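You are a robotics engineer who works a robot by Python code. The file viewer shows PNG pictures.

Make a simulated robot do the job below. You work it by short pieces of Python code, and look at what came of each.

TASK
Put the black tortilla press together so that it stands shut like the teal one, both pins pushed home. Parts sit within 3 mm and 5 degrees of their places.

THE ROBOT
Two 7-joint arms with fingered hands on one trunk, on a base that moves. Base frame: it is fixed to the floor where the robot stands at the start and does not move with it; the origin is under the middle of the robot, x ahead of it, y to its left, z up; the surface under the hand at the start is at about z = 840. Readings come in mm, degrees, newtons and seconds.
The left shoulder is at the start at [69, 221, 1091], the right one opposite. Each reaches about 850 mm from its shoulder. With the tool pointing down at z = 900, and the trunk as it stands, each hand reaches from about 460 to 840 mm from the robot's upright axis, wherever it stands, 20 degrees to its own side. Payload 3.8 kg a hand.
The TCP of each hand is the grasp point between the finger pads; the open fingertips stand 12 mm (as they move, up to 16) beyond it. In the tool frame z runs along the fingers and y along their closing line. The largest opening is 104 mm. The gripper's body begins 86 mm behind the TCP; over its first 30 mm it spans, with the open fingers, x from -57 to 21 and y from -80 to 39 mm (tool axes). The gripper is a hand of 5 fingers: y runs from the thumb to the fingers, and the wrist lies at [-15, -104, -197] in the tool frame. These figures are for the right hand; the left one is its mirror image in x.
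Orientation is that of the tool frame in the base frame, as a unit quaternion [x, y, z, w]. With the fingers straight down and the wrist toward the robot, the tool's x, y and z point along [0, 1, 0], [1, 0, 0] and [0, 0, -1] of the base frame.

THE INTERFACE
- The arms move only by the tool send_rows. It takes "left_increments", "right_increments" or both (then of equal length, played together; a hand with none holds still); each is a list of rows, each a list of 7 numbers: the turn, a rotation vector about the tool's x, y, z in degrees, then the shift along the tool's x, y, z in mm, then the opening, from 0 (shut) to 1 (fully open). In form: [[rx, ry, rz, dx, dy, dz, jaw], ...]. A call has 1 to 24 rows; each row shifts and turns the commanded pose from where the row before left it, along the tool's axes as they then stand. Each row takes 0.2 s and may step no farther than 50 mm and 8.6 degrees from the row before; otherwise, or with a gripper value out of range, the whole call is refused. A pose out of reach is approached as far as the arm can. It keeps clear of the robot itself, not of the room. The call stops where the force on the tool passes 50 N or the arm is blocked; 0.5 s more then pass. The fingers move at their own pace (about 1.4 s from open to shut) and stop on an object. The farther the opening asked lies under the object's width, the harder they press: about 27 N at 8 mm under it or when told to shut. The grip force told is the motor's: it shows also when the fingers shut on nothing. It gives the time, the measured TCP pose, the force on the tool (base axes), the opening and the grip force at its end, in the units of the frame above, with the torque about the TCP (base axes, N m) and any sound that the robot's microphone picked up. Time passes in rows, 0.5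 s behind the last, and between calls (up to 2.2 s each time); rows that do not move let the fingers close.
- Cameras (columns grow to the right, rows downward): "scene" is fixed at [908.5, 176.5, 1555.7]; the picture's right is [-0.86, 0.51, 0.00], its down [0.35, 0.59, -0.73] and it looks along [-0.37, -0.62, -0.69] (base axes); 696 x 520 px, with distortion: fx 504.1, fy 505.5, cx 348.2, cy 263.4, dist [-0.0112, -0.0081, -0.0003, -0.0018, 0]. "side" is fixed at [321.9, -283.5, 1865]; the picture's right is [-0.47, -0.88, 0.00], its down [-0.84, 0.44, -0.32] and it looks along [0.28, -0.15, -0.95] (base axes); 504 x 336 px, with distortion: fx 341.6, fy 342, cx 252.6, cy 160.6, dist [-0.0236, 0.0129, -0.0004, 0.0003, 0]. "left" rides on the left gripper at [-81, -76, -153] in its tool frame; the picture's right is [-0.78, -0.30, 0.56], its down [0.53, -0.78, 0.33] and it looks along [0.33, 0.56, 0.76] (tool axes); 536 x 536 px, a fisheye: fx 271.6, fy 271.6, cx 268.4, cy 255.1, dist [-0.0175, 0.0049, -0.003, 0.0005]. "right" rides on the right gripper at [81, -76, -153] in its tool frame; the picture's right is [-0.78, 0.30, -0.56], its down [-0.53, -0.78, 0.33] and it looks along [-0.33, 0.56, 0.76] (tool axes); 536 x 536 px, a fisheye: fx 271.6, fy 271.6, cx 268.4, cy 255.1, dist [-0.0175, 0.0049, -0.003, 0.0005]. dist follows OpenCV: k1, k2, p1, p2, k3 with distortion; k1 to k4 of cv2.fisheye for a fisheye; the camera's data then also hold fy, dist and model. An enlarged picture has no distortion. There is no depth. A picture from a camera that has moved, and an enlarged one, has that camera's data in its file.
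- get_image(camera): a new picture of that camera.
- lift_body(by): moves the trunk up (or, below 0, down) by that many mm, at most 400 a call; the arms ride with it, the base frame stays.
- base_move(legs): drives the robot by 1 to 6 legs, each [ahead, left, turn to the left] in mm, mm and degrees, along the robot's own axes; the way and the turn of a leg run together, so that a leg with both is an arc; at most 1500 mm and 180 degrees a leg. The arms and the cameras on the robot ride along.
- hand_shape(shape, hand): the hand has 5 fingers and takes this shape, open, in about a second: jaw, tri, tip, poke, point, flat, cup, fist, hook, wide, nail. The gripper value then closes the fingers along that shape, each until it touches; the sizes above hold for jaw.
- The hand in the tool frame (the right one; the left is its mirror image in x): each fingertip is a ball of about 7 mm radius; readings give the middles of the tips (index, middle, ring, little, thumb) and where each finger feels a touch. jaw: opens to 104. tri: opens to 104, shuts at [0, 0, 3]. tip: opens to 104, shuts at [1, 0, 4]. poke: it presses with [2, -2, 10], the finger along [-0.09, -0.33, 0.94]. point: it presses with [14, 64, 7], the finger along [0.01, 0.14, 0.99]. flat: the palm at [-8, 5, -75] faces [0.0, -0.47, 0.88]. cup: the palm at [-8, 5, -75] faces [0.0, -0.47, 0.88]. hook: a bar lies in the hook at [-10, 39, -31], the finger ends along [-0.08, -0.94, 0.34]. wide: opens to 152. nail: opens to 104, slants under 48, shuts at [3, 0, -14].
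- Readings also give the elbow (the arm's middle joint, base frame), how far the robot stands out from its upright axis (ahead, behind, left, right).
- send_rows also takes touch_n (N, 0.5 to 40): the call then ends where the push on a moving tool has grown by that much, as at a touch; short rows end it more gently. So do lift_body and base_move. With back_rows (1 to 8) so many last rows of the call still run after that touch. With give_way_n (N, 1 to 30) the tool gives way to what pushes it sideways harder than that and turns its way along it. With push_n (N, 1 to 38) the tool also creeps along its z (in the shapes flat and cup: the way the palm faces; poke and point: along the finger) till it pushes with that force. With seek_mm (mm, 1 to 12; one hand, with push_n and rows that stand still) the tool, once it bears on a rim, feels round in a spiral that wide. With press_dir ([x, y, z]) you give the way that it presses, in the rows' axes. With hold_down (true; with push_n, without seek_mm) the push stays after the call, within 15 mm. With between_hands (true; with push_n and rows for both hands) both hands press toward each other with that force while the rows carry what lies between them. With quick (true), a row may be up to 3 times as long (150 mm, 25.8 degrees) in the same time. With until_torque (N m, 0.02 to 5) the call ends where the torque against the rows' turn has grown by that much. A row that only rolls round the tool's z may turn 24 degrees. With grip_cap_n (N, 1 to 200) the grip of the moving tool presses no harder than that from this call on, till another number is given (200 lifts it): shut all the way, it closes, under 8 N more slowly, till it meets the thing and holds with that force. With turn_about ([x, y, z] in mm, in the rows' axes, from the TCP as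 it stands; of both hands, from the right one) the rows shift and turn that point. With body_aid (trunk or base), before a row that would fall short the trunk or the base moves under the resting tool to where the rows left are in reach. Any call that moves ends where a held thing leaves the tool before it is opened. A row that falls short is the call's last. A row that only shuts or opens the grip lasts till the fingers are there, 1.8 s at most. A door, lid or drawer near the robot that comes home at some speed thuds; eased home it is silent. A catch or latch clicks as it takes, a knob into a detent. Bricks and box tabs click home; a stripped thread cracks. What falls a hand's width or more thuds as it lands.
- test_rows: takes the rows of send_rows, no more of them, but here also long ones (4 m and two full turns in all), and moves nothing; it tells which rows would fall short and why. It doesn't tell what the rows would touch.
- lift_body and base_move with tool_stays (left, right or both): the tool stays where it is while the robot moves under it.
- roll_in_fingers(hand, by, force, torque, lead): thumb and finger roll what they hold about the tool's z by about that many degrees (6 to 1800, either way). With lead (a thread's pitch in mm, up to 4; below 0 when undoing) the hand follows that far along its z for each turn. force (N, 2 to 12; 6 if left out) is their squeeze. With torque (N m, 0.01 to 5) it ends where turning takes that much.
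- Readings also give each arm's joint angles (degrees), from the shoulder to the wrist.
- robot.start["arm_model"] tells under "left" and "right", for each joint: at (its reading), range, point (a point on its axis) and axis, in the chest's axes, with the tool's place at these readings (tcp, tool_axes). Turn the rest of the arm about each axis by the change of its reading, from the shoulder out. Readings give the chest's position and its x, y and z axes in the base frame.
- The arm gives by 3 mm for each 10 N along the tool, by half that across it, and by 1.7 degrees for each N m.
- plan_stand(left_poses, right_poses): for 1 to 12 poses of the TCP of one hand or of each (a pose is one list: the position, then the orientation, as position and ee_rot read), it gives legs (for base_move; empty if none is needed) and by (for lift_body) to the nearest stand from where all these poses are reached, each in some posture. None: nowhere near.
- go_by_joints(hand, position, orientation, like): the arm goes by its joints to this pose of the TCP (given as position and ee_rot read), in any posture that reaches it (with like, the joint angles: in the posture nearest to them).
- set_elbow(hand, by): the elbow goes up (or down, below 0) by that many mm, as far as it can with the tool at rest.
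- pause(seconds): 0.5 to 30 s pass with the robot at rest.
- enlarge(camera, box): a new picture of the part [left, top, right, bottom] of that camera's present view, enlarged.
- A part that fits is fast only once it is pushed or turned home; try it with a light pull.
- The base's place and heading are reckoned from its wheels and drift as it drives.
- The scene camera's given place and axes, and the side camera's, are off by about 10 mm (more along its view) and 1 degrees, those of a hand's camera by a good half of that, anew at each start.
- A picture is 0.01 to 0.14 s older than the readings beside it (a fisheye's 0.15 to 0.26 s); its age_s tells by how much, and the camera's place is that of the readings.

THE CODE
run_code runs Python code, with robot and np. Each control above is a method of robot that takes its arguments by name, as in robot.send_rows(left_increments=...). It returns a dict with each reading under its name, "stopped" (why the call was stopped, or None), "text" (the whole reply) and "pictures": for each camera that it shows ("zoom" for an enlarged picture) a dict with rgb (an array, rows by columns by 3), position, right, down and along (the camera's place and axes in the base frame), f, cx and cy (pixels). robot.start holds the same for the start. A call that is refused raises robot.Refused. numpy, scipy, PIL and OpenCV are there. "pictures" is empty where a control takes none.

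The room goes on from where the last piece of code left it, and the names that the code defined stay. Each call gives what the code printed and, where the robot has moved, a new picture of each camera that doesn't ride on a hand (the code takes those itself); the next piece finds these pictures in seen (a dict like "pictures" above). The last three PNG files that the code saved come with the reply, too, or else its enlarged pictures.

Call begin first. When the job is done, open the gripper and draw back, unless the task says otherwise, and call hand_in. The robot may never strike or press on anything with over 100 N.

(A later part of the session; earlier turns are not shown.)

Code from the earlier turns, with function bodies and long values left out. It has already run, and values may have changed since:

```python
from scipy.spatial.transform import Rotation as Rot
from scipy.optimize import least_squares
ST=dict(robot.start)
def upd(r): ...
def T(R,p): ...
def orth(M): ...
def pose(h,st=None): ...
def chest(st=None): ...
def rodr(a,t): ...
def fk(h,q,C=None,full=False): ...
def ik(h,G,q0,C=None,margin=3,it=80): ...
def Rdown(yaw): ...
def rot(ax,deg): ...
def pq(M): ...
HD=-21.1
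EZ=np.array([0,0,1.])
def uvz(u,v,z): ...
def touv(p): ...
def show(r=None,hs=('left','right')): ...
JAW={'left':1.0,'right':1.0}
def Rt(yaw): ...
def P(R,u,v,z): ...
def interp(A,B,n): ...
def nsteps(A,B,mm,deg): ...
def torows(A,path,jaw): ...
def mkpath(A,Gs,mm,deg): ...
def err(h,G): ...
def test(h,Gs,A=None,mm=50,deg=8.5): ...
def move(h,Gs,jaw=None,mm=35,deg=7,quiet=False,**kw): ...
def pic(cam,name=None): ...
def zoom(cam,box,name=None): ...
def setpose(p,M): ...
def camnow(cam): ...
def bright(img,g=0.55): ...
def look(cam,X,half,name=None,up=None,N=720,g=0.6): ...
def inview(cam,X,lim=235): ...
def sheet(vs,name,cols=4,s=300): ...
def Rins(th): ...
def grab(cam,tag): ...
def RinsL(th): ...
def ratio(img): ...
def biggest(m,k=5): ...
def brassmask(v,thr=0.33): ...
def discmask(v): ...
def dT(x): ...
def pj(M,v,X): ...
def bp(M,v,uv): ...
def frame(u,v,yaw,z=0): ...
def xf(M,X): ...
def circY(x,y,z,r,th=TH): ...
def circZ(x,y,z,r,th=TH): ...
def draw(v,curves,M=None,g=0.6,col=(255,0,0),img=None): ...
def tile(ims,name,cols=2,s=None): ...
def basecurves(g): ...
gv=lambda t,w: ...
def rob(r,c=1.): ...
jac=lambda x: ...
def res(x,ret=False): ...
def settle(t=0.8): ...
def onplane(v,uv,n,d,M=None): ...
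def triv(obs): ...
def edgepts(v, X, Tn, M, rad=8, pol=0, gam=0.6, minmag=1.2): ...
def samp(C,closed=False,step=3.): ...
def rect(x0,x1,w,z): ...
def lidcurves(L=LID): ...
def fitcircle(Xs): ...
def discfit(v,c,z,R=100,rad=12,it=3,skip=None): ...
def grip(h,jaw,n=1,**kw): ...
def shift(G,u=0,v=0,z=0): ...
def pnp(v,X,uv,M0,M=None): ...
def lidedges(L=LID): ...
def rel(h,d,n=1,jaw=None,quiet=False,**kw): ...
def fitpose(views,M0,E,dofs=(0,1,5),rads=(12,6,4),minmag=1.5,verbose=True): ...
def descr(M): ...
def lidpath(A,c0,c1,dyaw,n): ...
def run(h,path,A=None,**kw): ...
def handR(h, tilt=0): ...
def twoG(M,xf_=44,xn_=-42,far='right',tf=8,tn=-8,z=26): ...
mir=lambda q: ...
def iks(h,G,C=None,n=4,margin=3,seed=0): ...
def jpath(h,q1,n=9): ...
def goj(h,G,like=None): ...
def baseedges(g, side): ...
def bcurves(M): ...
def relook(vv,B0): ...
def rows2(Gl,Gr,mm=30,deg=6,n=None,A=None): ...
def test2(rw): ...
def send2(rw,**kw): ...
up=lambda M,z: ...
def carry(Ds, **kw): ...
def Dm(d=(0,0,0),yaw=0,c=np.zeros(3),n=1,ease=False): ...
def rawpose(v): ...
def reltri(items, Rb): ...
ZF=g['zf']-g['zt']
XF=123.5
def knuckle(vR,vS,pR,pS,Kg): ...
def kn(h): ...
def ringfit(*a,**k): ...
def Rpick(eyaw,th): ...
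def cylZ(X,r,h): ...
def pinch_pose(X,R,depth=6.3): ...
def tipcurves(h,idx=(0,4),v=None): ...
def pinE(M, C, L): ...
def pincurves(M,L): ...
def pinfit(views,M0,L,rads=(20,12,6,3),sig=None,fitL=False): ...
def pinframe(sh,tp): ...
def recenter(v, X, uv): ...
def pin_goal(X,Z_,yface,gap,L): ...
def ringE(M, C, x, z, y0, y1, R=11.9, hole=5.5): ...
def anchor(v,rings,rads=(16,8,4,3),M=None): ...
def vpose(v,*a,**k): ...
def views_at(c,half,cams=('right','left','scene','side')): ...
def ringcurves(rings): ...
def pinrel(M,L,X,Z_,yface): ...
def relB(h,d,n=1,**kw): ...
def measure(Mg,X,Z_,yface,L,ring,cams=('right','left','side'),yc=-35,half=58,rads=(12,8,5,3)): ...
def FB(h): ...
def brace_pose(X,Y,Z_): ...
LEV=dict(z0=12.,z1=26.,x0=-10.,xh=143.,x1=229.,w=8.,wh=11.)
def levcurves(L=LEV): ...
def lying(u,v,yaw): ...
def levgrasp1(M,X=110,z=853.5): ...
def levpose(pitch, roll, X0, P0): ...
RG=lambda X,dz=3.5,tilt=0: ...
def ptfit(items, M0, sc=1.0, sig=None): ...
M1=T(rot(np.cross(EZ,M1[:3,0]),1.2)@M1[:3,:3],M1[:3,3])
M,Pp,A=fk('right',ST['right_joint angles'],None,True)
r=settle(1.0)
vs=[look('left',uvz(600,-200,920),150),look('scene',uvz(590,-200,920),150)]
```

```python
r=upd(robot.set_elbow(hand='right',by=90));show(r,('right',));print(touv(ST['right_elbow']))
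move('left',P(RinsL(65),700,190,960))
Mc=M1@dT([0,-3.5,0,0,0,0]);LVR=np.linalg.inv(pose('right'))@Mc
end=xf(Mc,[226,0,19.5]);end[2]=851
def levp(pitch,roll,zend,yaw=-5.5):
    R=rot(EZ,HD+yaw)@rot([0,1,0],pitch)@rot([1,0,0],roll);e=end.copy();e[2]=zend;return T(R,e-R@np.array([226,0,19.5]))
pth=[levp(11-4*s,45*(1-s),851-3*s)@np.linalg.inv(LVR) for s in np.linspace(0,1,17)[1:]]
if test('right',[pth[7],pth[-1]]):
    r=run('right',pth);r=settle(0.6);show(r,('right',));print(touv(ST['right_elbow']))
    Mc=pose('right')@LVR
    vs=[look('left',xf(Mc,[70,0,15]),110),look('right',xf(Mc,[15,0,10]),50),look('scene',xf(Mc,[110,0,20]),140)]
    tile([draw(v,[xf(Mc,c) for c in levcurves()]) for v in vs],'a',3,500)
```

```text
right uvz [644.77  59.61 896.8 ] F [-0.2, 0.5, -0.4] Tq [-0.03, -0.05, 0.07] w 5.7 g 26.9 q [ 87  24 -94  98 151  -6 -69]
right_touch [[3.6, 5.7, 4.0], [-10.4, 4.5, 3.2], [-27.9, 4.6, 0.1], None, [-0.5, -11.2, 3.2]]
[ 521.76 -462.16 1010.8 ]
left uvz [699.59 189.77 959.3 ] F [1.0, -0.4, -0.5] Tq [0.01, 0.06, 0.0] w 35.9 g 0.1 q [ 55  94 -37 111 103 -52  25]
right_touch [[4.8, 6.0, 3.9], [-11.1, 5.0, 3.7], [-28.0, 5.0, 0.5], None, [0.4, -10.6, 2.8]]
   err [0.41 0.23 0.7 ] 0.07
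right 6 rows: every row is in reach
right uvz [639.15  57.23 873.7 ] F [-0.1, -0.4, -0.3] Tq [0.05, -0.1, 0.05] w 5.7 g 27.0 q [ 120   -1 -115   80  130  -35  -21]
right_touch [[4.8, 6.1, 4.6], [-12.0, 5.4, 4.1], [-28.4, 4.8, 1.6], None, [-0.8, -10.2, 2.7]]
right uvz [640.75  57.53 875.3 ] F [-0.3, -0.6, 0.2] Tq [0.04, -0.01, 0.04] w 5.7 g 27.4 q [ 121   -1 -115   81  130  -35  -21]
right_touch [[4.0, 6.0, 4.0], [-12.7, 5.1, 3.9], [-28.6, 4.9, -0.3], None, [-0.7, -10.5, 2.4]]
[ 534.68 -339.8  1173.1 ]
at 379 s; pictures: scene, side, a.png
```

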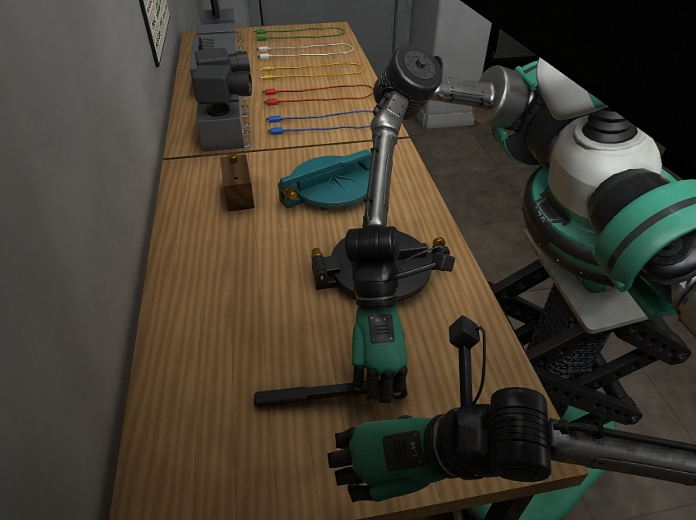

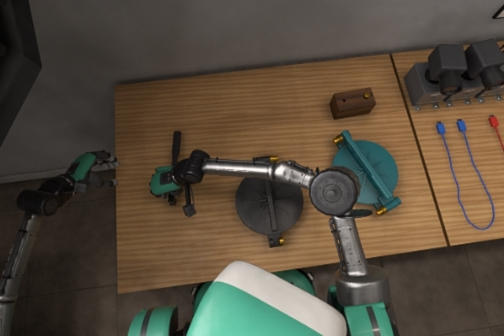

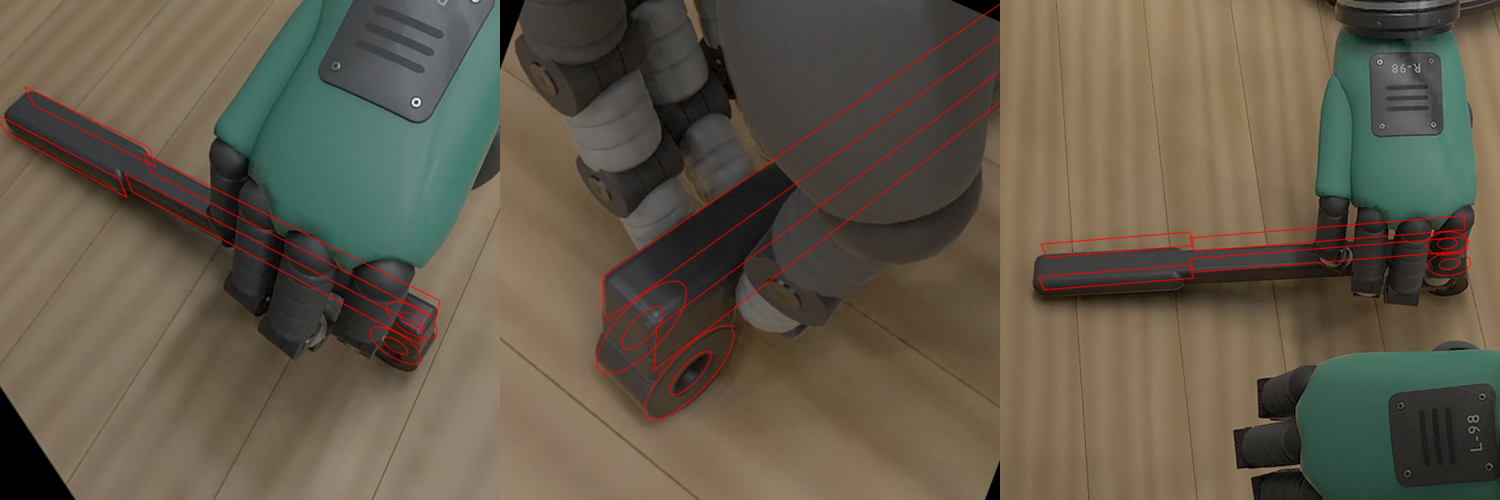

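```python
r=rel('right',(0,0,-10),12,touch_n=3);r=settle(0.5);show(r,('right',))
if True:
    r=rel('right',(0,0,-1.2),2);r=settle(0.5);show(r,('right',))
vs=[look('right',xf(Mc,[15,0,5]),50),look('left',xf(Mc,[15,0,5]),50)]
tile([bright(v['rgb']) for v in vs],'a',2,500)
```

```text
STOPPED: stopped in row 8 (right hand): the force on the tool changed by as much as was asked; the commanded pose now lies on the row's line, as far along as the tool got
right uvz [640.87  57.78 871.6 ] F [-0.2, 0.7, 1.6] Tq [0.04, -0.04, 0.02] w 5.9 g 27.1 q [ 120   -1 -115   80  129  -35  -21]
right_touch [[4.2, 5.6, 4.8], [-11.7, 4.2, 2.9], [-28.1, 5.3, -0.3], None, [-1.0, -9.3, 2.4]]
right uvz [640.87  57.78 871.6 ] F [0.4, 0.3, 1.5] Tq [0.04, -0.03, 0.02] w 5.9 g 26.8 q [ 120   -1 -115   80  129  -35  -21]
right_touch [[3.7, 6.5, 4.0], [-12.0, 4.6, 2.6], [-27.7, 4.5, -0.1], None, [-0.8, -10.0, 2.6]]
right uvz [640.84  57.56 871.5 ] F [-1.6, -0.6, 3.2] Tq [-0.02, 0.01, 0.04] w 5.9 g 26.3 q [ 120   -1 -115   80  129  -35  -21]
right_touch [[3.6, 6.1, 5.3], [-11.6, 4.9, 3.0], [-27.7, 4.8, 0.7], None, [-0.9, -10.3, 2.9]]
right uvz [640.75  57.53 871.5 ] F [0.2, 0.3, 3.3] Tq [0.04, -0.05, 0.01] w 5.9 g 27.3 q [ 120   -1 -115   80  129  -35  -21]
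right_touch [[3.8, 5.8, 3.6], [-11.9, 4.9, 3.5], [-27.8, 5.4, 0.1], None, [-1.4, -10.4, 3.3]]
at 382 s; pictures: scene, side, a.png
```

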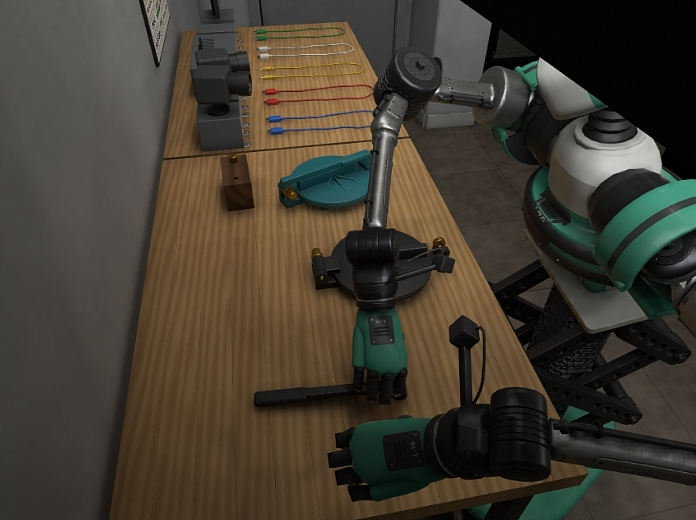

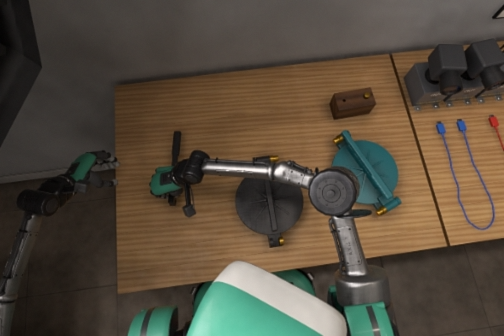

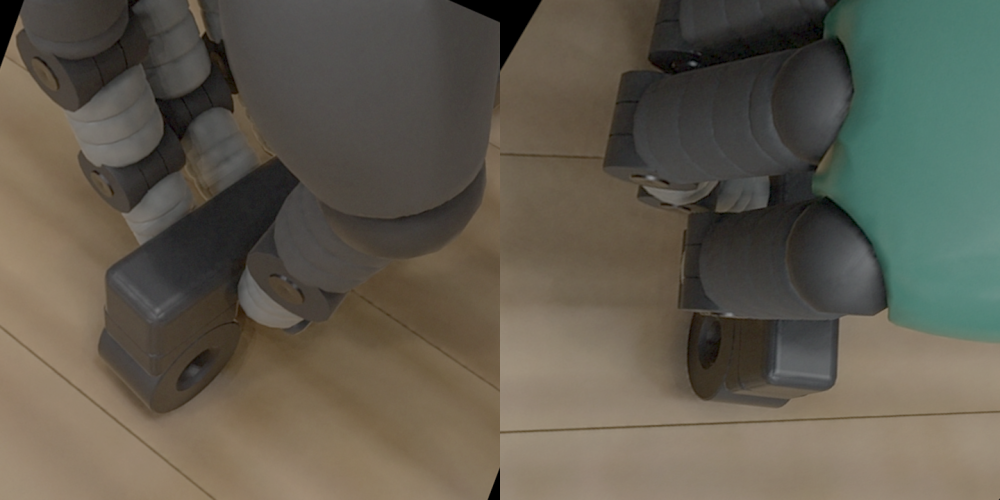

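```python
rel('right',(0,0,0.5),1,quiet=True)
for j in(0.07,0.11,0.16,0.24,0.36):
    JAW['right']=j;r=upd(robot.send_rows(right_increments=[[0,0,0,0,0,0,j]]*2));print(j,r['right_width'],r['right_gripper_force'],r['right_contact_force'],r.get('right_touch'),r.get('heard'))
Mc=pose('right')@LVR
move('right',up(pose('right'),35),mm=7)
Mu=levp(6,0,847.5)
G=up(Mu@RG(98,dz=3,tilt=0),45)
if test('right',G): move('right',G,mm=15)
settle()
vs=[look('right',xf(Mu,[55,0,10]),90),look('left',xf(Mu,[110,0,10]),140),views_at(xf(Mu,[110,0,10]),140,('scene',))[0]]
tile([draw(v,[xf(Mu,c) for c in levcurves()]) for v in vs],'a',3,600)
```

```text
0.07 8.4 10.6 [1.3, -0.3, -0.1] [[5.3, 5.1, 4.9], [-10.5, 5.5, 4.7], [-26.4, 5.3, 0.0], None, [-0.2, -9.6, 3.6]] None
0.11 10.3 0.0 [0.2, -0.1, 0.8] [None, None, None, None, [-0.9, -10.2, 2.8]] None
0.16 16.8 0.1 [-0.2, -1.4, -1.4] [None, None, None, None, [0.0, -9.8, 3.3]] None
0.24 25.0 0.0 [0.7, -0.4, 0.3] None None
0.36 36.6 0.0 [0.1, 0.2, 0.3] None None
right uvz [639.98  57.01 906.2 ] F [0.2, -0.4, -0.4] Tq [-0.01, 0.0, -0.01] w 36.6 g 0.0 q [ 123    0 -112   81  130  -38  -20]
   err [-0.05  0.41 -0.3 ] 0.0
right 2 rows: every row is in reach
right uvz [725.7   45.71 907.6 ] F [0.2, -0.6, -0.8] Tq [0.0, 0.01, 0.0] w 36.6 g 0.1 q [108  -5 -98  52 125 -58 -34]
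   err [-1.36  0.52  0.77] 0.38
at 391 s; pictures: scene, side, a.png
```

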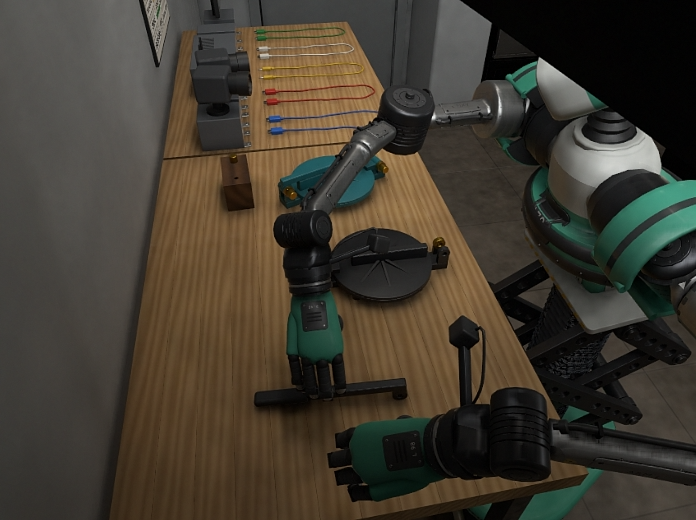

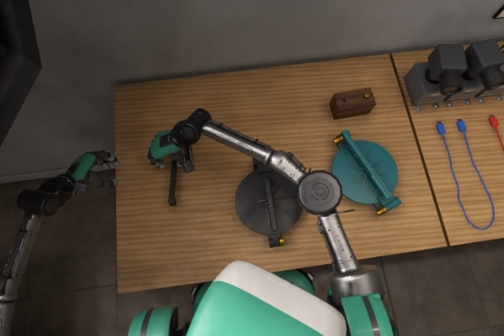

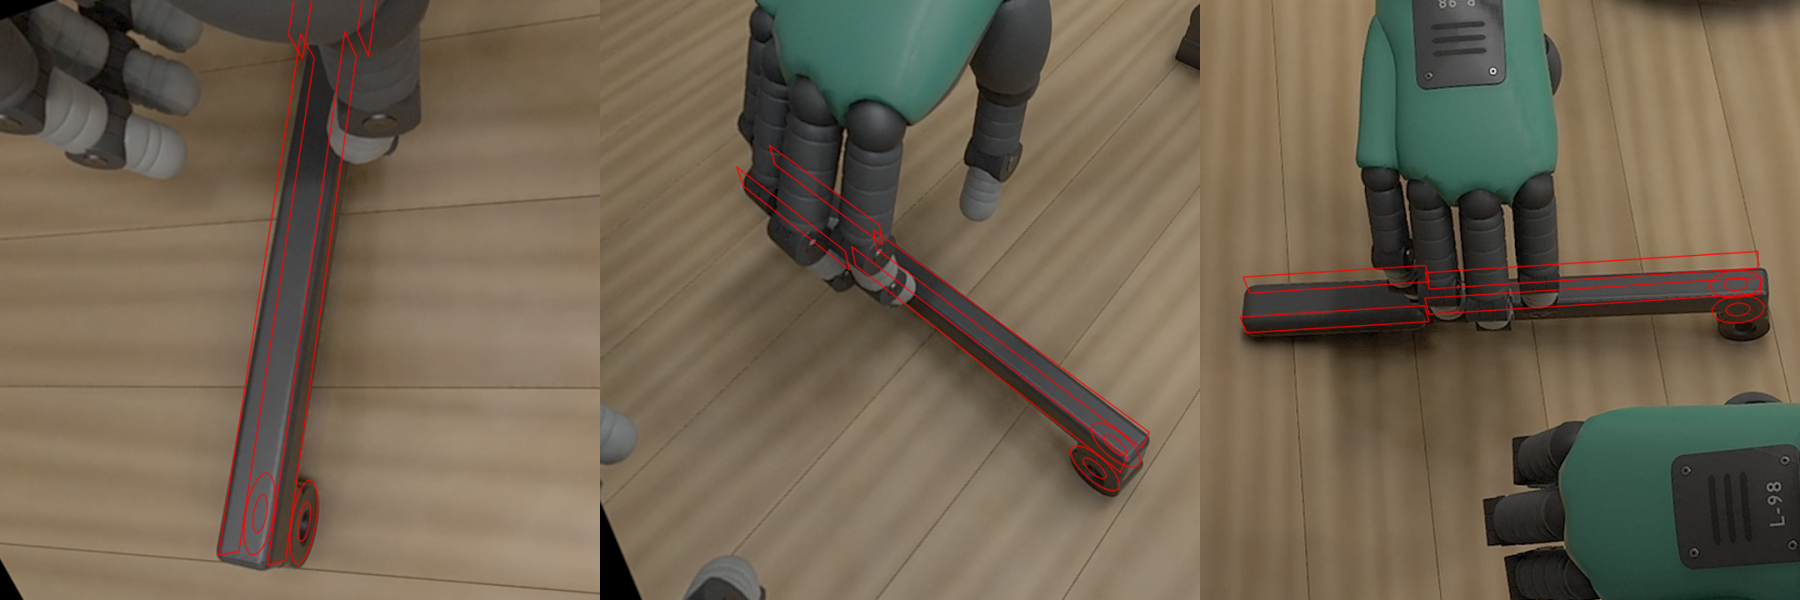

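```python
LEV.update(xh=146.,wh=10.)
Mu2=Mu@dT([0,0.5,0,0,0,0])
G=Mu2@RG(99,dz=4.3,tilt=0)
move('right',up(G,18),mm=8,jaw=0.3)
r=move('right',G,mm=4,touch_n=3)
settle(0.5);print(err('right',G))
JAW['right']=0.16;upd(robot.send_rows(right_increments=[[0,0,0,0,0,0,0.16]]*2))
grip('right',0.0,3)
r=rel('right',(0,0,15),8);r=settle(0.8);show(r,('right',))
LVR=np.linalg.inv(RG(99,dz=4.3))
Mc=pose('right')@LVR
vs=[look('right',xf(Mc,[55,0,10]),90),look('left',xf(Mc,[110,0,10]),140),views_at(xf(Mc,[110,0,10]),140,('scene',))[0]]
tile([draw(v,[xf(Mc,c) for c in levcurves()]) for v in vs],'a',3,600)
```

```text
right uvz [726.07  47.25 882.9 ] F [-0.9, -0.2, 0.2] Tq [-0.03, 0.01, 0.01] w 32.4 g 0.0 q [103  -5 -95  51 120 -58 -35]
   err [-0.56 -0.63 -0.35] 0.27
right uvz [726.71  46.43 864.2 ] F [0.3, -0.6, -1.2] Tq [0.03, 0.02, -0.02] w 32.4 g 0.1 q [101  -5 -96  52 118 -56 -35]
   err [-1.2   0.2   0.35] 0.51
(array([-1.27,  0.38,  0.25]), np.float64(0.61))
right uvz [726.43  46.32 864.2 ] F [-0.8, 0.2, 0.5] Tq [0.0, 0.05, 0.14] w 13.0 g 26.9 q [101  -5 -96  52 118 -56 -36]
right_touch [[4.0, 8.5, 2.5], [-11.1, 8.1, 2.7], [-27.1, 6.7, -0.4], None, [-0.4, -8.0, 1.8]]
   tips [[4.4, 11.8, 2.6], [-12.2, 13.3, 3.1], [-28.2, 11.7, 0.7], [-43.6, 10.4, -12.5], [-0.4, -12.0, 1.9]]
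right uvz [727.49  46.62 877.6 ] F [1.0, -0.4, -4.5] Tq [0.0, 0.01, -0.04] w 12.1 g 27.1 q [103  -5 -94  52 118 -57 -34]
right_touch [[8.2, 9.1, 3.8], [-9.9, 6.8, 2.2], [-26.9, 5.8, 0.2], None, [1.0, -7.7, 1.7]]
right uvz [727.36  46.68 877.2 ] F [0.1, 0.8, -5.6] Tq [-0.02, -0.02, -0.04] w 12.1 g 27.0 q [103  -5 -94  52 118 -57 -34]
right_touch [[7.8, 8.9, 4.0], [-11.5, 7.3, 3.5], [-27.0, 5.7, 0.5], None, [1.3, -8.1, 2.0]]
at 400 s; pictures: scene, side, a.png
```

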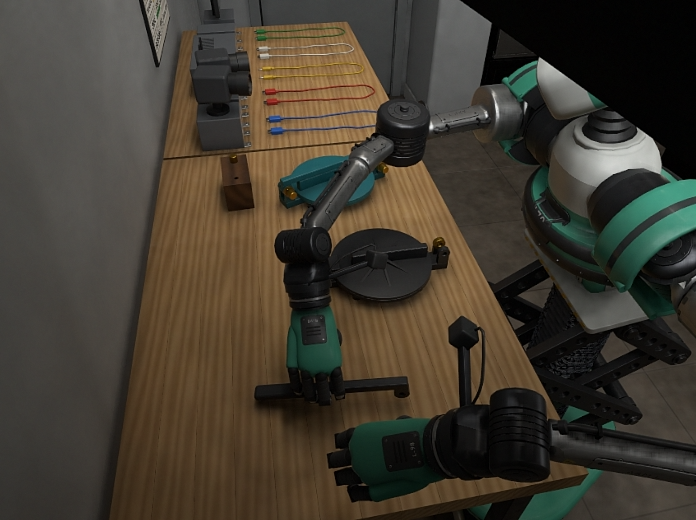

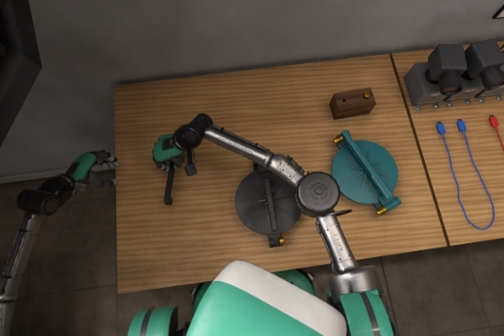

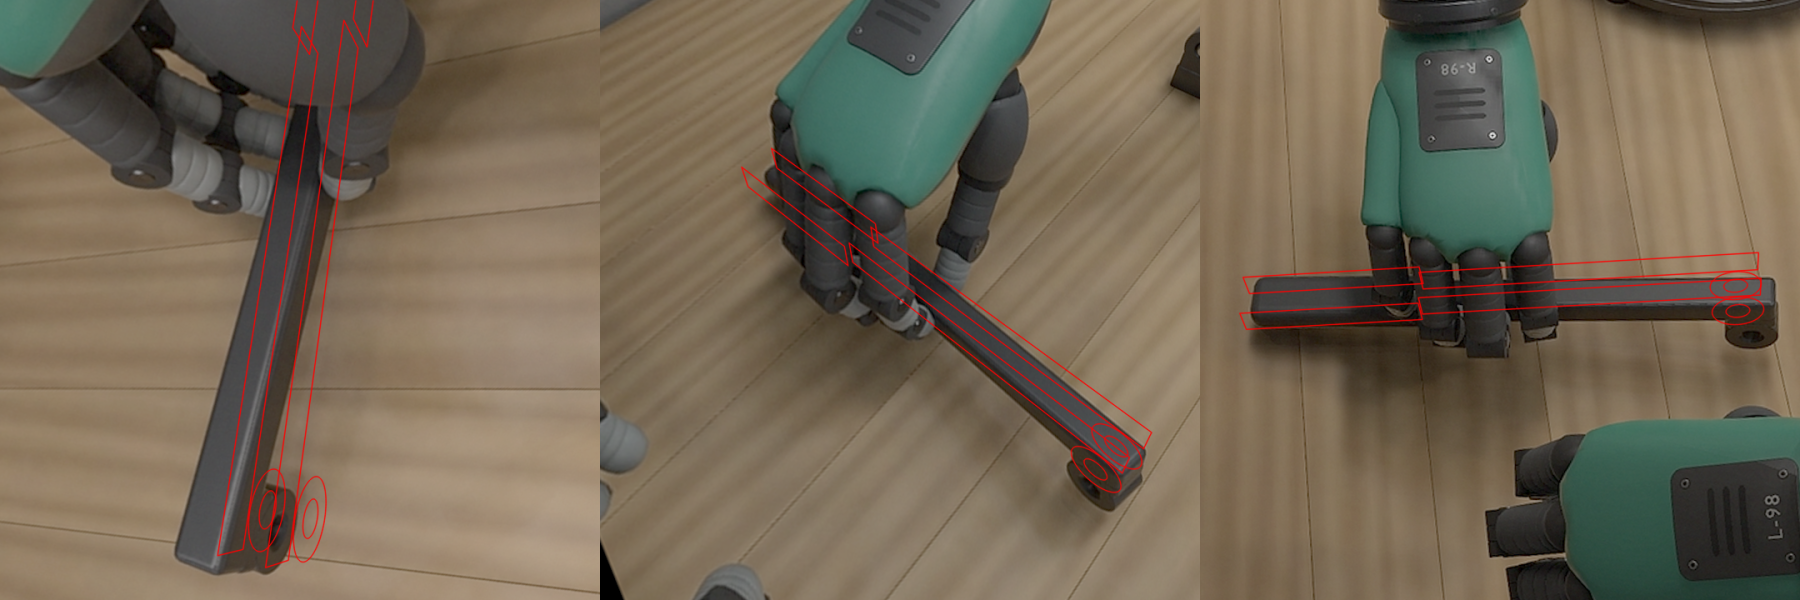

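```python
LVR=dT([0,0,0,0,0,4.5])@LVR
move('right',up(pose('right'),75),mm=12)
move('left',P(RinsL(60),660,160,1000))
r=upd(robot.base_move(legs=[[-145,0,0]]));show(r);print(r['robot x, y, heading'])
BASET=frame(592,-225.5,1.0,860.4)
XN,ZN=-122.6,21.2
LEVF=lambda dz=0,dx=0,dy=0: BASET@T(np.eye(3),[XN+dx,dy,ZN+dz])
G=LEVF(45)@np.linalg.inv(LVR)
Gs=[up(G,25),G]
if test('right',Gs): move('right',Gs,mm=15,deg=3)
Gl=P(RinsL(50),520,-50,930)
if test('left',Gl): move('left',Gl)
settle();show();print(touv(ST['right_elbow']),touv(ST['left_elbow']))
c=xf(BASET,[XN+15,0,ZN+22])
vs=views_at(c,62)
Mc=pose('right')@LVR
rings=[(XN,ZN,-19.2,-9.2),(XN,ZN,9.2,19.2)]
tile([draw(v,[xf(Mc,c) for c in levcurves()]+ringcurves(rings)) for v in vs],'a',2,640)
```

```text
right uvz [727.43  45.95 954.  ] F [-0.2, 0.3, -4.7] Tq [0.02, 0.05, -0.01] w 11.7 g 27.0 q [108  -5 -89  51 118 -64 -32]
right_touch [[8.2, 9.4, 4.3], [-11.2, 7.1, 3.0], [-27.5, 7.2, -0.1], None, [1.4, -7.7, 2.3]]
   err [-0.07  0.73 -1.8 ] 0.2
left uvz [ 661.37  159.91 1000.4 ] F [1.0, -0.2, 0.0] Tq [-0.02, 0.01, -0.02] w 35.9 g 0.0 q [ 58 104 -38 120 115 -48  26]
right_touch [[8.1, 9.4, 4.5], [-10.6, 6.3, 3.1], [-26.3, 6.8, 1.8], None, [1.8, -8.2, 1.3]]
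   err [-1.37  0.09 -0.4 ] 0.29
left uvz [518.48 160.51 999.9 ] F [0.9, 0.2, -0.7] Tq [0.0, -0.01, -0.04] w 35.9 g 0.1 q [ 58 104 -38 119 115 -48  26]
right uvz [585.41  47.32 953.5 ] F [0.7, -1.6, -5.3] Tq [0.07, 0.03, 0.05] w 11.8 g 27.0 q [108  -5 -89  51 118 -64 -32]
right_touch [[2.4, 7.5, 3.4], [-9.5, 6.2, 1.4], [-27.2, 4.9, 0.2], None, [-1.0, -7.6, 2.6]]
[-10.0, -154.4, -21.2]
right 7 rows: every row is in reach
right uvz [ 568.66 -225.93  949.5 ] F [0.1, 0.5, -4.7] Tq [-0.02, 0.03, -0.03] w 11.3 g 26.7 q [105  42 -85  89 120 -72 -52]
right_touch [[7.6, 7.7, 4.2], [-9.5, 6.6, 2.3], [-27.5, 5.6, 0.3], None, [0.6, -7.7, 1.0]]
   err [-0.26  0.02  0.4 ] 0.46
left 5 rows: every row is in reach
left uvz [521.2 -49.6 930.6] F [-0.1, -0.4, -0.9] Tq [-0.01, 0.02, 0.02] w 35.9 g 0.0 q [ 50  69 -39 133  63 -52  74]
right_touch [[7.9, 8.5, 2.5], [-10.6, 8.4, 2.9], [-27.2, 8.4, 6.9], None, [-0.4, -8.0, 3.2]]
   err [-1.2 -0.4 -0.6] 0.37
left uvz [521.39 -49.52 930.5 ] F [-0.5, 0.3, 0.4] Tq [0.0, -0.02, 0.0] w 35.9 g 0.1 q [ 50  69 -39 133  63 -52  74]
right uvz [ 568.53 -225.87  949.  ] F [0.6, -1.3, -5.1] Tq [0.0, -0.01, 0.01] w 11.8 g 26.7 q [105  42 -85  89 120 -72 -52]
[ 347.76 -538.73 1109.8 ] [ 210.84  338.6  1009.4 ]
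at 412 s; pictures: scene, side, a.png
```

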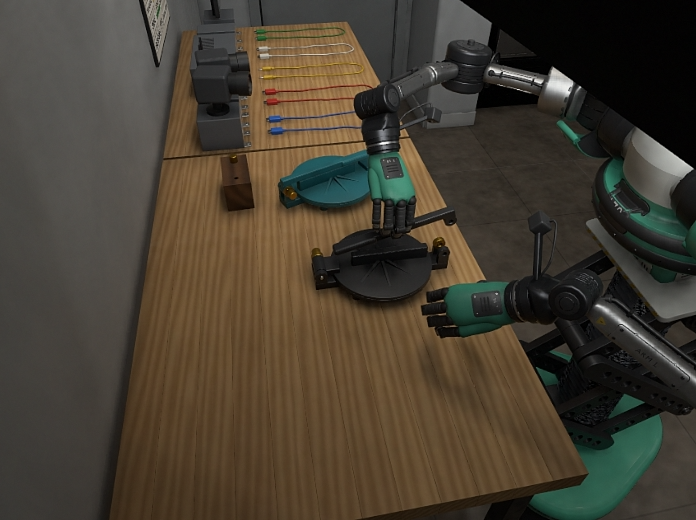

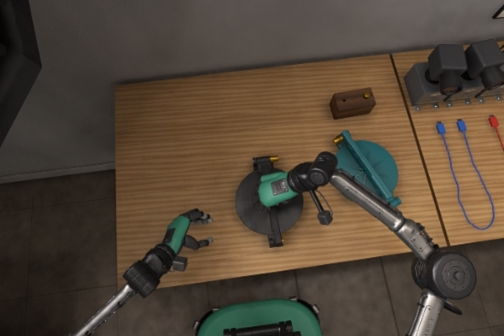

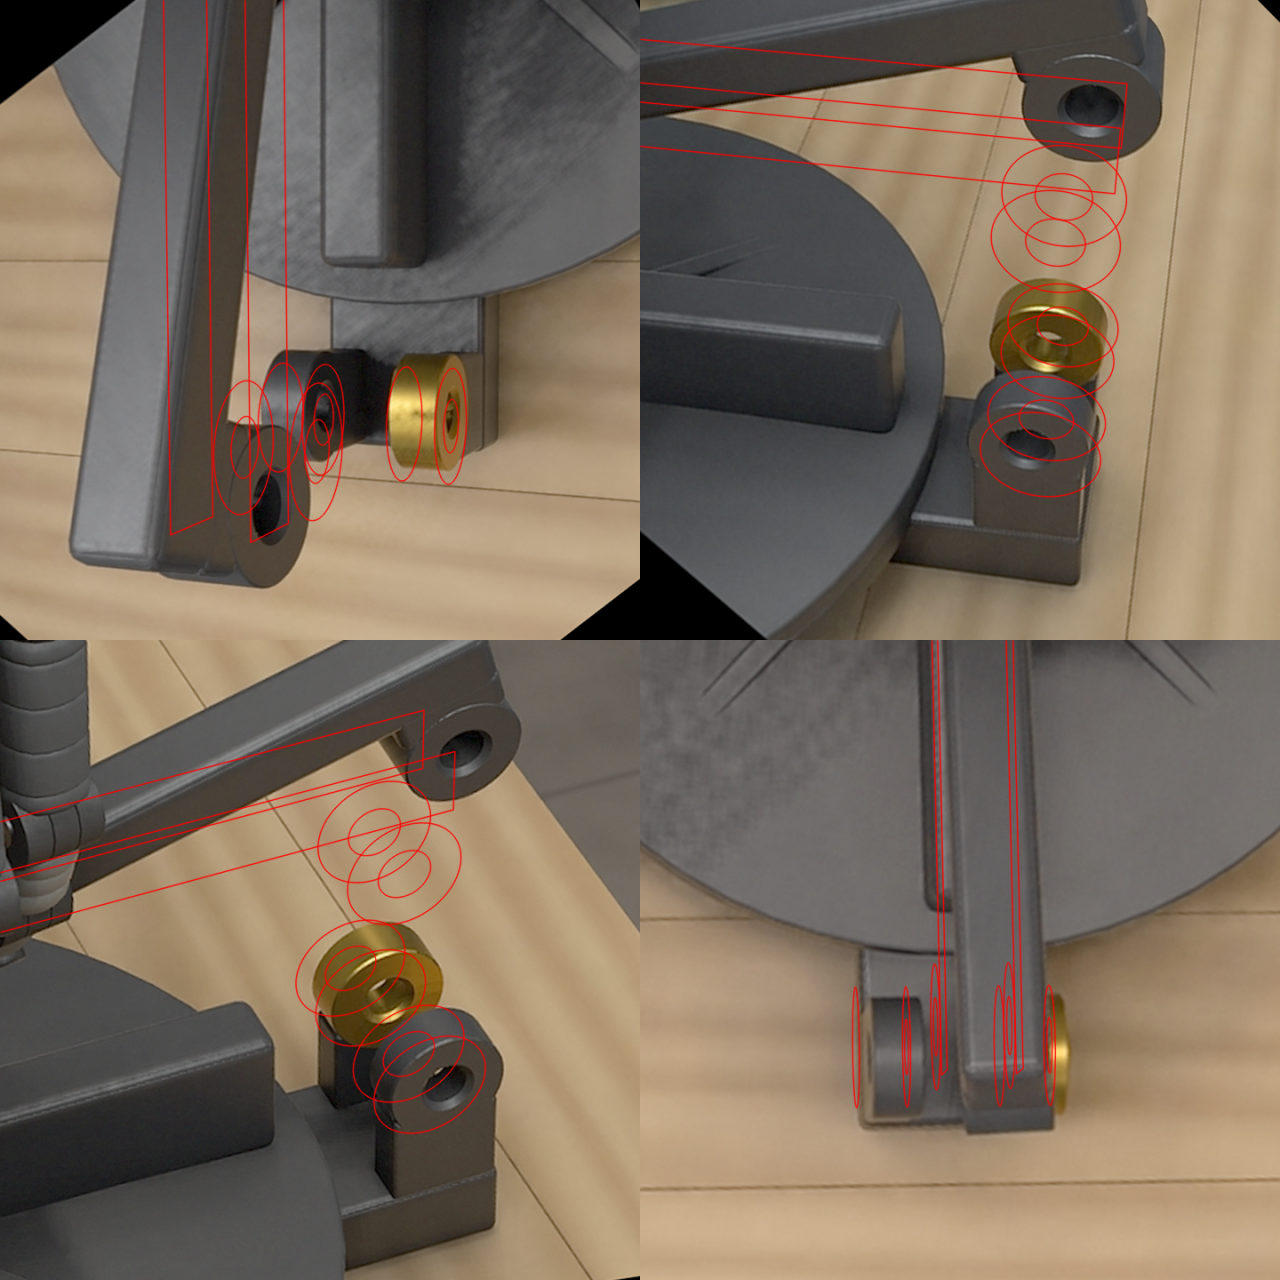

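```python
vg=[look('left',xf(Mc,[130,0,5]),115),look('right',xf(Mc,[99,0,19]),45),views_at(xf(Mc,[150,0,0]),110,('scene',))[0]]
tile([bright(v['rgb']) for v in vg],'a',3,600);print(ST['right_fingertips'])
```

```text
[[7.4, 12.1, 4.2], [-12.0, 11.8, 3.0], [-27.1, 8.1, 0.3], [-43.6, 10.4, -12.5], [1.1, -13.2, 2.4]]
at 412 s; pictures: a.png
```

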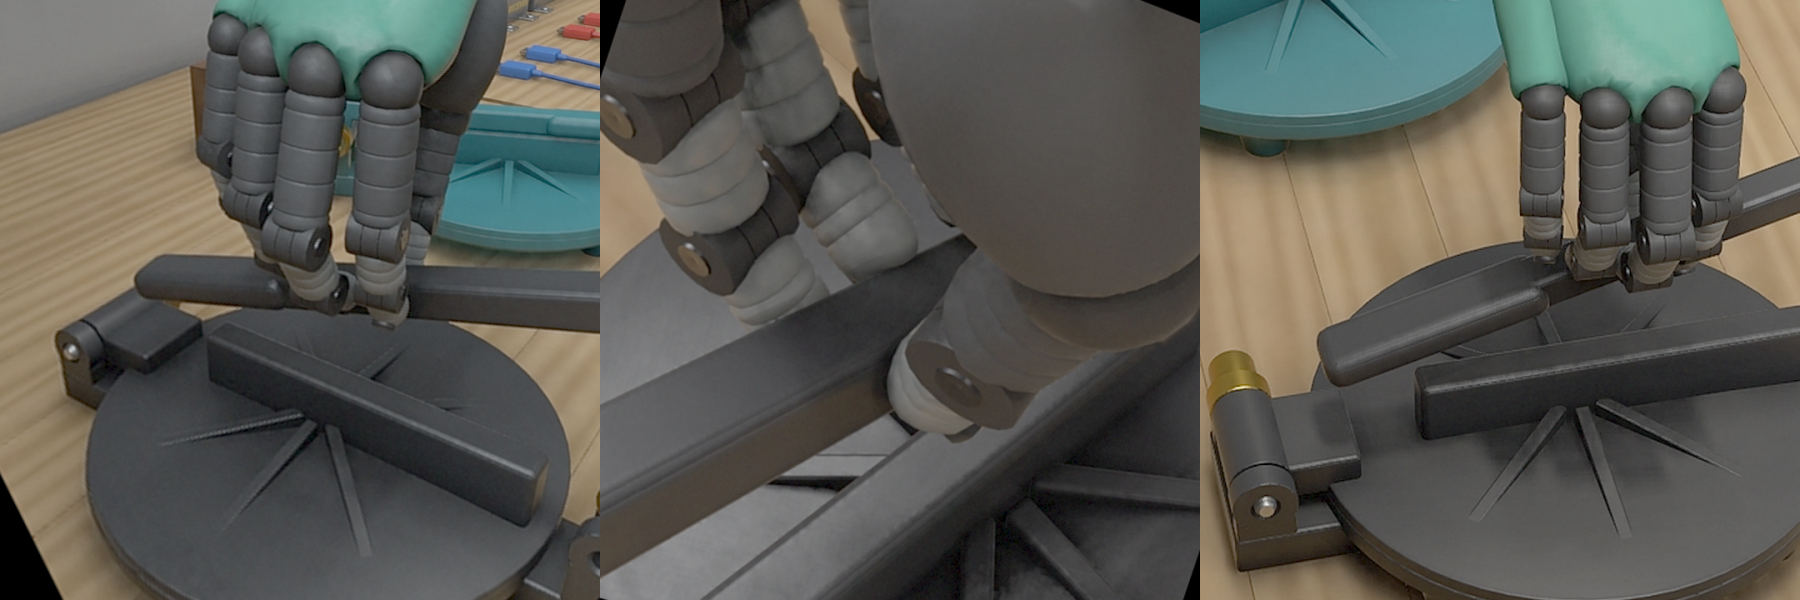

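```python
def basefit(views,B0,rings,rads=(20,10,5,3),disc=True,dofs=(0,1,5)):
    B=B0.copy();dofs=list(dofs)
    for rad in rads:
        obs=[]
        for v in views:
            C=vpose(v);Es=[ringE(B,C,*r) for r in rings]
            if disc: Es.append(samp(circZ(0,0,6.5,99.7),True,3))
            X=np.vstack([e[0] for e in Es]);Tn=np.vstack([e[1] for e in Es])
            q,n,ok=edgepts(v,xf(B,X),Tn@B[:3,:3].T,C,rad,minmag=1.5);obs.append((v,C,q[ok],n[ok],X[ok]))
        def f(p):
            x=np.zeros(6);x[dofs]=p;return np.concatenate([((pj(C,v,xf(B@dT(x),X))-q)*n).sum(1) for v,C,q,n,X in obs])
        o=least_squares(f,np.zeros(len(dofs)),loss='cauchy',f_scale=rad/4);x=np.zeros(6);x[dofs]=o.x;B=B@dT(x)
    print('base',descr(B),'inl',(np.abs(o.fun)<1.5).sum(),len(o.fun));return B
allr=[(XN,ZN,-19.2,-9.2),(XN,ZN,9.2,19.2),(XF,ZF,-31.5,-21.5,11.9,0),(XF,ZF,21.5,31.5)]
vb=[look('left',xf(BASET,[0,0,10]),150),look('right',xf(BASET,[-40,-20,10]),120)]
B0=frame(594.5,-226,1.3,860.4)
for v in vb: basefit([v],B0,allr)
basefit(vs[:2],B0,allr,dofs=(0,1,2))
B1=basefit(vb+vs[:2],B0,allr)
tile([draw(v,[xf(B1,circZ(0,0,6.5,100))]+[B1@np.linalg.inv(BASET)@np.r_[c.T,np.ones((1,len(c)))] for c in []]+[xf(B1@np.linalg.inv(BASET),c) for c in ringcurves(allr)]+[xf(B1,rect(-90.,58.5,8,33.5))]) for v in vb+vs[:2]],'a',2,600)
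```

```text
base uvz [ 594.62 -225.95  860.4 ] yaw 1.39 pitch 0.00 roll 0.00 inl 258 328
base uvz [ 594.55 -227.71  860.4 ] yaw 0.13 pitch 0.00 roll 0.00 inl 209 276
base uvz [ 594.72 -225.46  861.13] yaw 1.30 pitch 0.00 roll 0.00 inl 238 324
base uvz [ 594.8  -226.55  860.4 ] yaw 0.72 pitch 0.00 roll 0.00 inl 578 869
at 412 s; pictures: a.png
```

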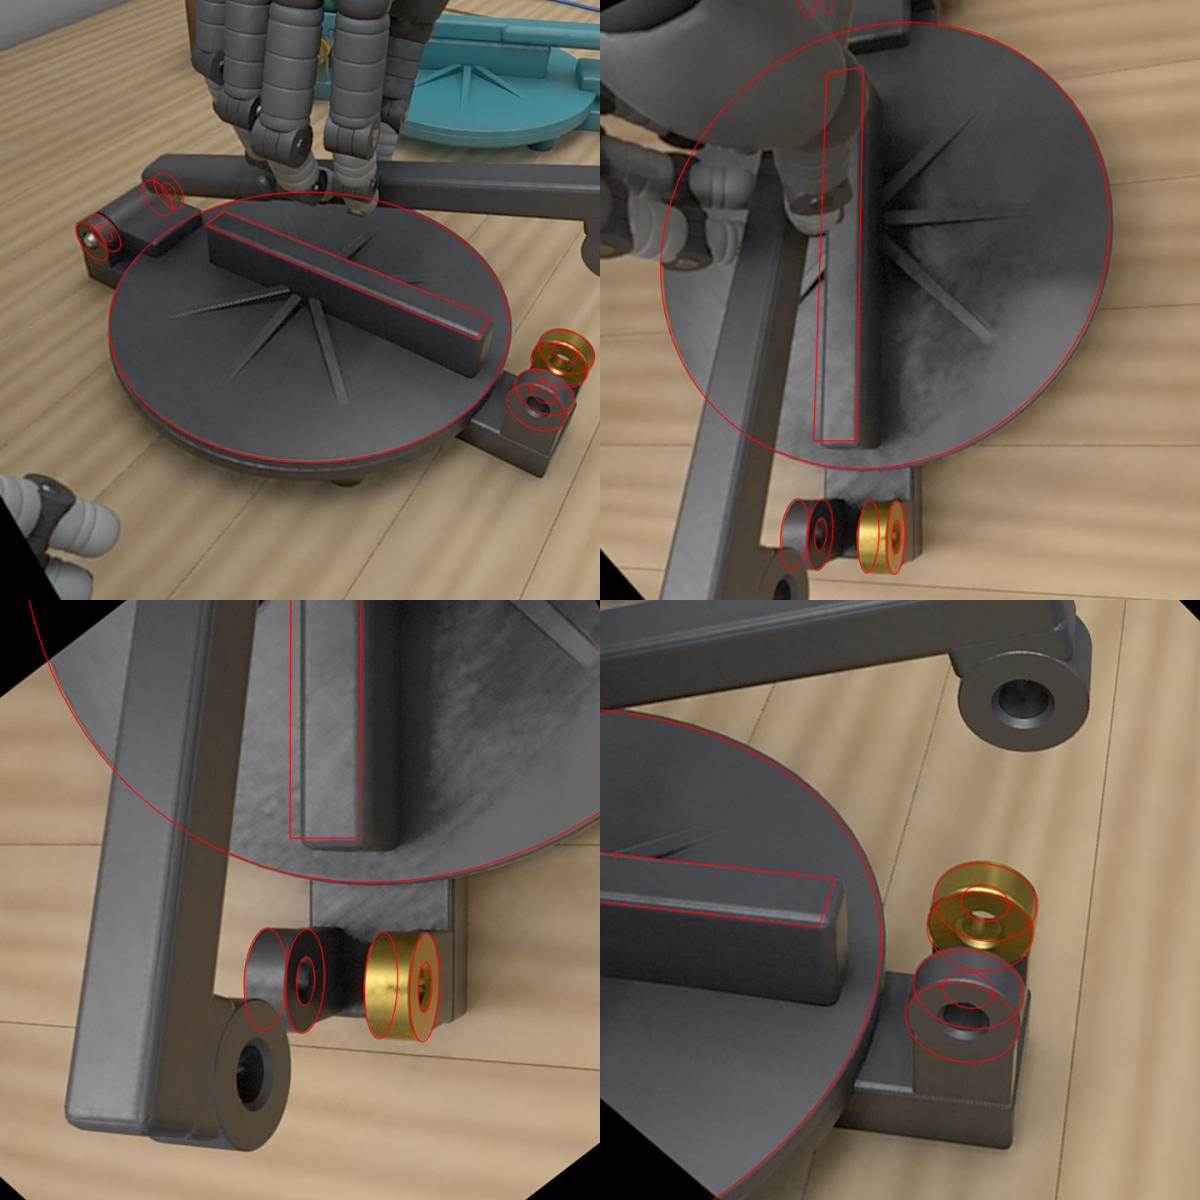

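```python
BASET=frame(594.7,-225.8,1.25,860.6)
rings=[(XN,ZN,-19.2,-9.2),(XN,ZN,9.2,19.2)]
FIXOFF={'scene':uvz(-3,-.5,.9),'side':uvz(-13.2,-5.9,-3.7)}
vs[2]['shift']=FIXOFF['scene']+uvz(6,3,-3);vs[3]['shift']=FIXOFF['side']+uvz(4,3,0)
for v in vs: print(v['cam'],anchor(v,rings,rads=(25,14,8,4,3)),touv(v['shift']))
FIXOFF={'scene':vs[2]['shift'].copy(),'side':vs[3]['shift'].copy()}
vg[0]['shift']=vs[1]['shift'].copy();vg[2]['shift']=vs[2]['shift'].copy()
HP,HM,HE_=[0,8,0],[0,-8,0],[228.5,0,19.5];k=720/640;k2=1.2
items=[(vs[0],[(HM,(268*k,507*k)),([-10,0,26.5],(113*k,561*k))]),(vs[1],[(HP,(451*k,108*k))]),(vs[2],[(HP,(466*k,110*k))]),(vs[3],[([-10,0,26.5],(362*k,430*k))]),(vg[0],[(HE_,(143*k2,277*k2))]),(vg[2],[(HE_,(128*k2,355*k2))])]
M1,Cs=ptfit(items,Mc@dT([99,0,19,0,14,0])@dT([-99,0,-19,0,0,0]),sig=[.2,.2,.3,.3,1,2])
def levE(M,C):
    c=xf(np.linalg.inv(M),C[:3,3]);s=1 if c[1]>0 else -1;E=[]
    if abs(c[1])>30:
        E+=[samp(circY(0,8*s,0,5.5,np.linspace(0,6.283,25)),False,1),samp(circY(0,8*s,0,11.8,np.linspace(2.6,6.8,30)),False,1),samp([[14,6.8*s,12.8],[142,6.8*s,12.8]],False,2),samp([[-6,-6.6*s,26.1],[142,-6.6*s,26.1]],False,2),samp([[152,9*s,13.6],[222,9*s,13.6]],False,2),samp([[152,-8.8*s,25.3],[222,-8.8*s,25.3]],False,2)]
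    else:
        for t in(1,-1): E+=[samp([[-6,7*t,25],[142,7*t,25]],False,2)]
    return np.vstack([e[0] for e in E]),np.vstack([e[1] for e in E])
def levfit(views,M0,rads=(10,6,3),sig=None):
    M=M0.copy();Cs=[vpose(v) for v in views]
    for rad in rads:
        obs=[]
        for v,C in zip(views,Cs):
            X,Tn=levE(M,C);q,n,ok=edgepts(v,xf(M,X),Tn@M[:3,:3].T,C,rad,minmag=1.);obs.append((v,C,q[ok],n[ok],X[ok]))
        o=least_squares(lambda x:np.concatenate([rob(((pj(C,v,xf(M@dT(x),X))-q)*n).sum(1),rad/4) for v,C,q,n,X in obs]+[x/3]),np.zeros(6));M=M@dT(o.x)
    Rr=np.linalg.inv(BASET)@M;print('lever hinge rel',Rr[:3,3]-[XN,0,ZN],'yaw,pitch,roll',Rot.from_matrix(Rr[:3,:3]).as_euler('ZYX',degrees=True));return M
M2=levfit(vs+[vg[0]],M1)
tile([draw(v,[xf(M2,c) for c in levcurves()]+ringcurves(rings)) for v in vs+[vg[0],vg[2]]],'a',3,520)
```

```text
right [-0.19 -0.36 -0.14] [-0.19 -0.36 -0.14]
left [ 0.03  0.17 -0.18] [ 0.03  0.17 -0.18]
scene [-2.14  0.94 -0.07] [ 0.86  3.44 -2.17]
side [ 0.64 -1.41  0.17] [-8.56 -4.31 -3.53]
uvz [ 464.31 -229.26  950.82] yaw 2.62 pitch 15.26 roll -1.76 res 6.5 offs [-0.28  0.18  0.08  0.57 -1.11 -0.92  0.26  0.07  0.21  0.53 -1.08  0.8 ]
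lever hinge rel [-7.7  -2.5  69.39] yaw,pitch,roll [-0.06 15.28 -8.51]
at 412 s; pictures: a.png
```

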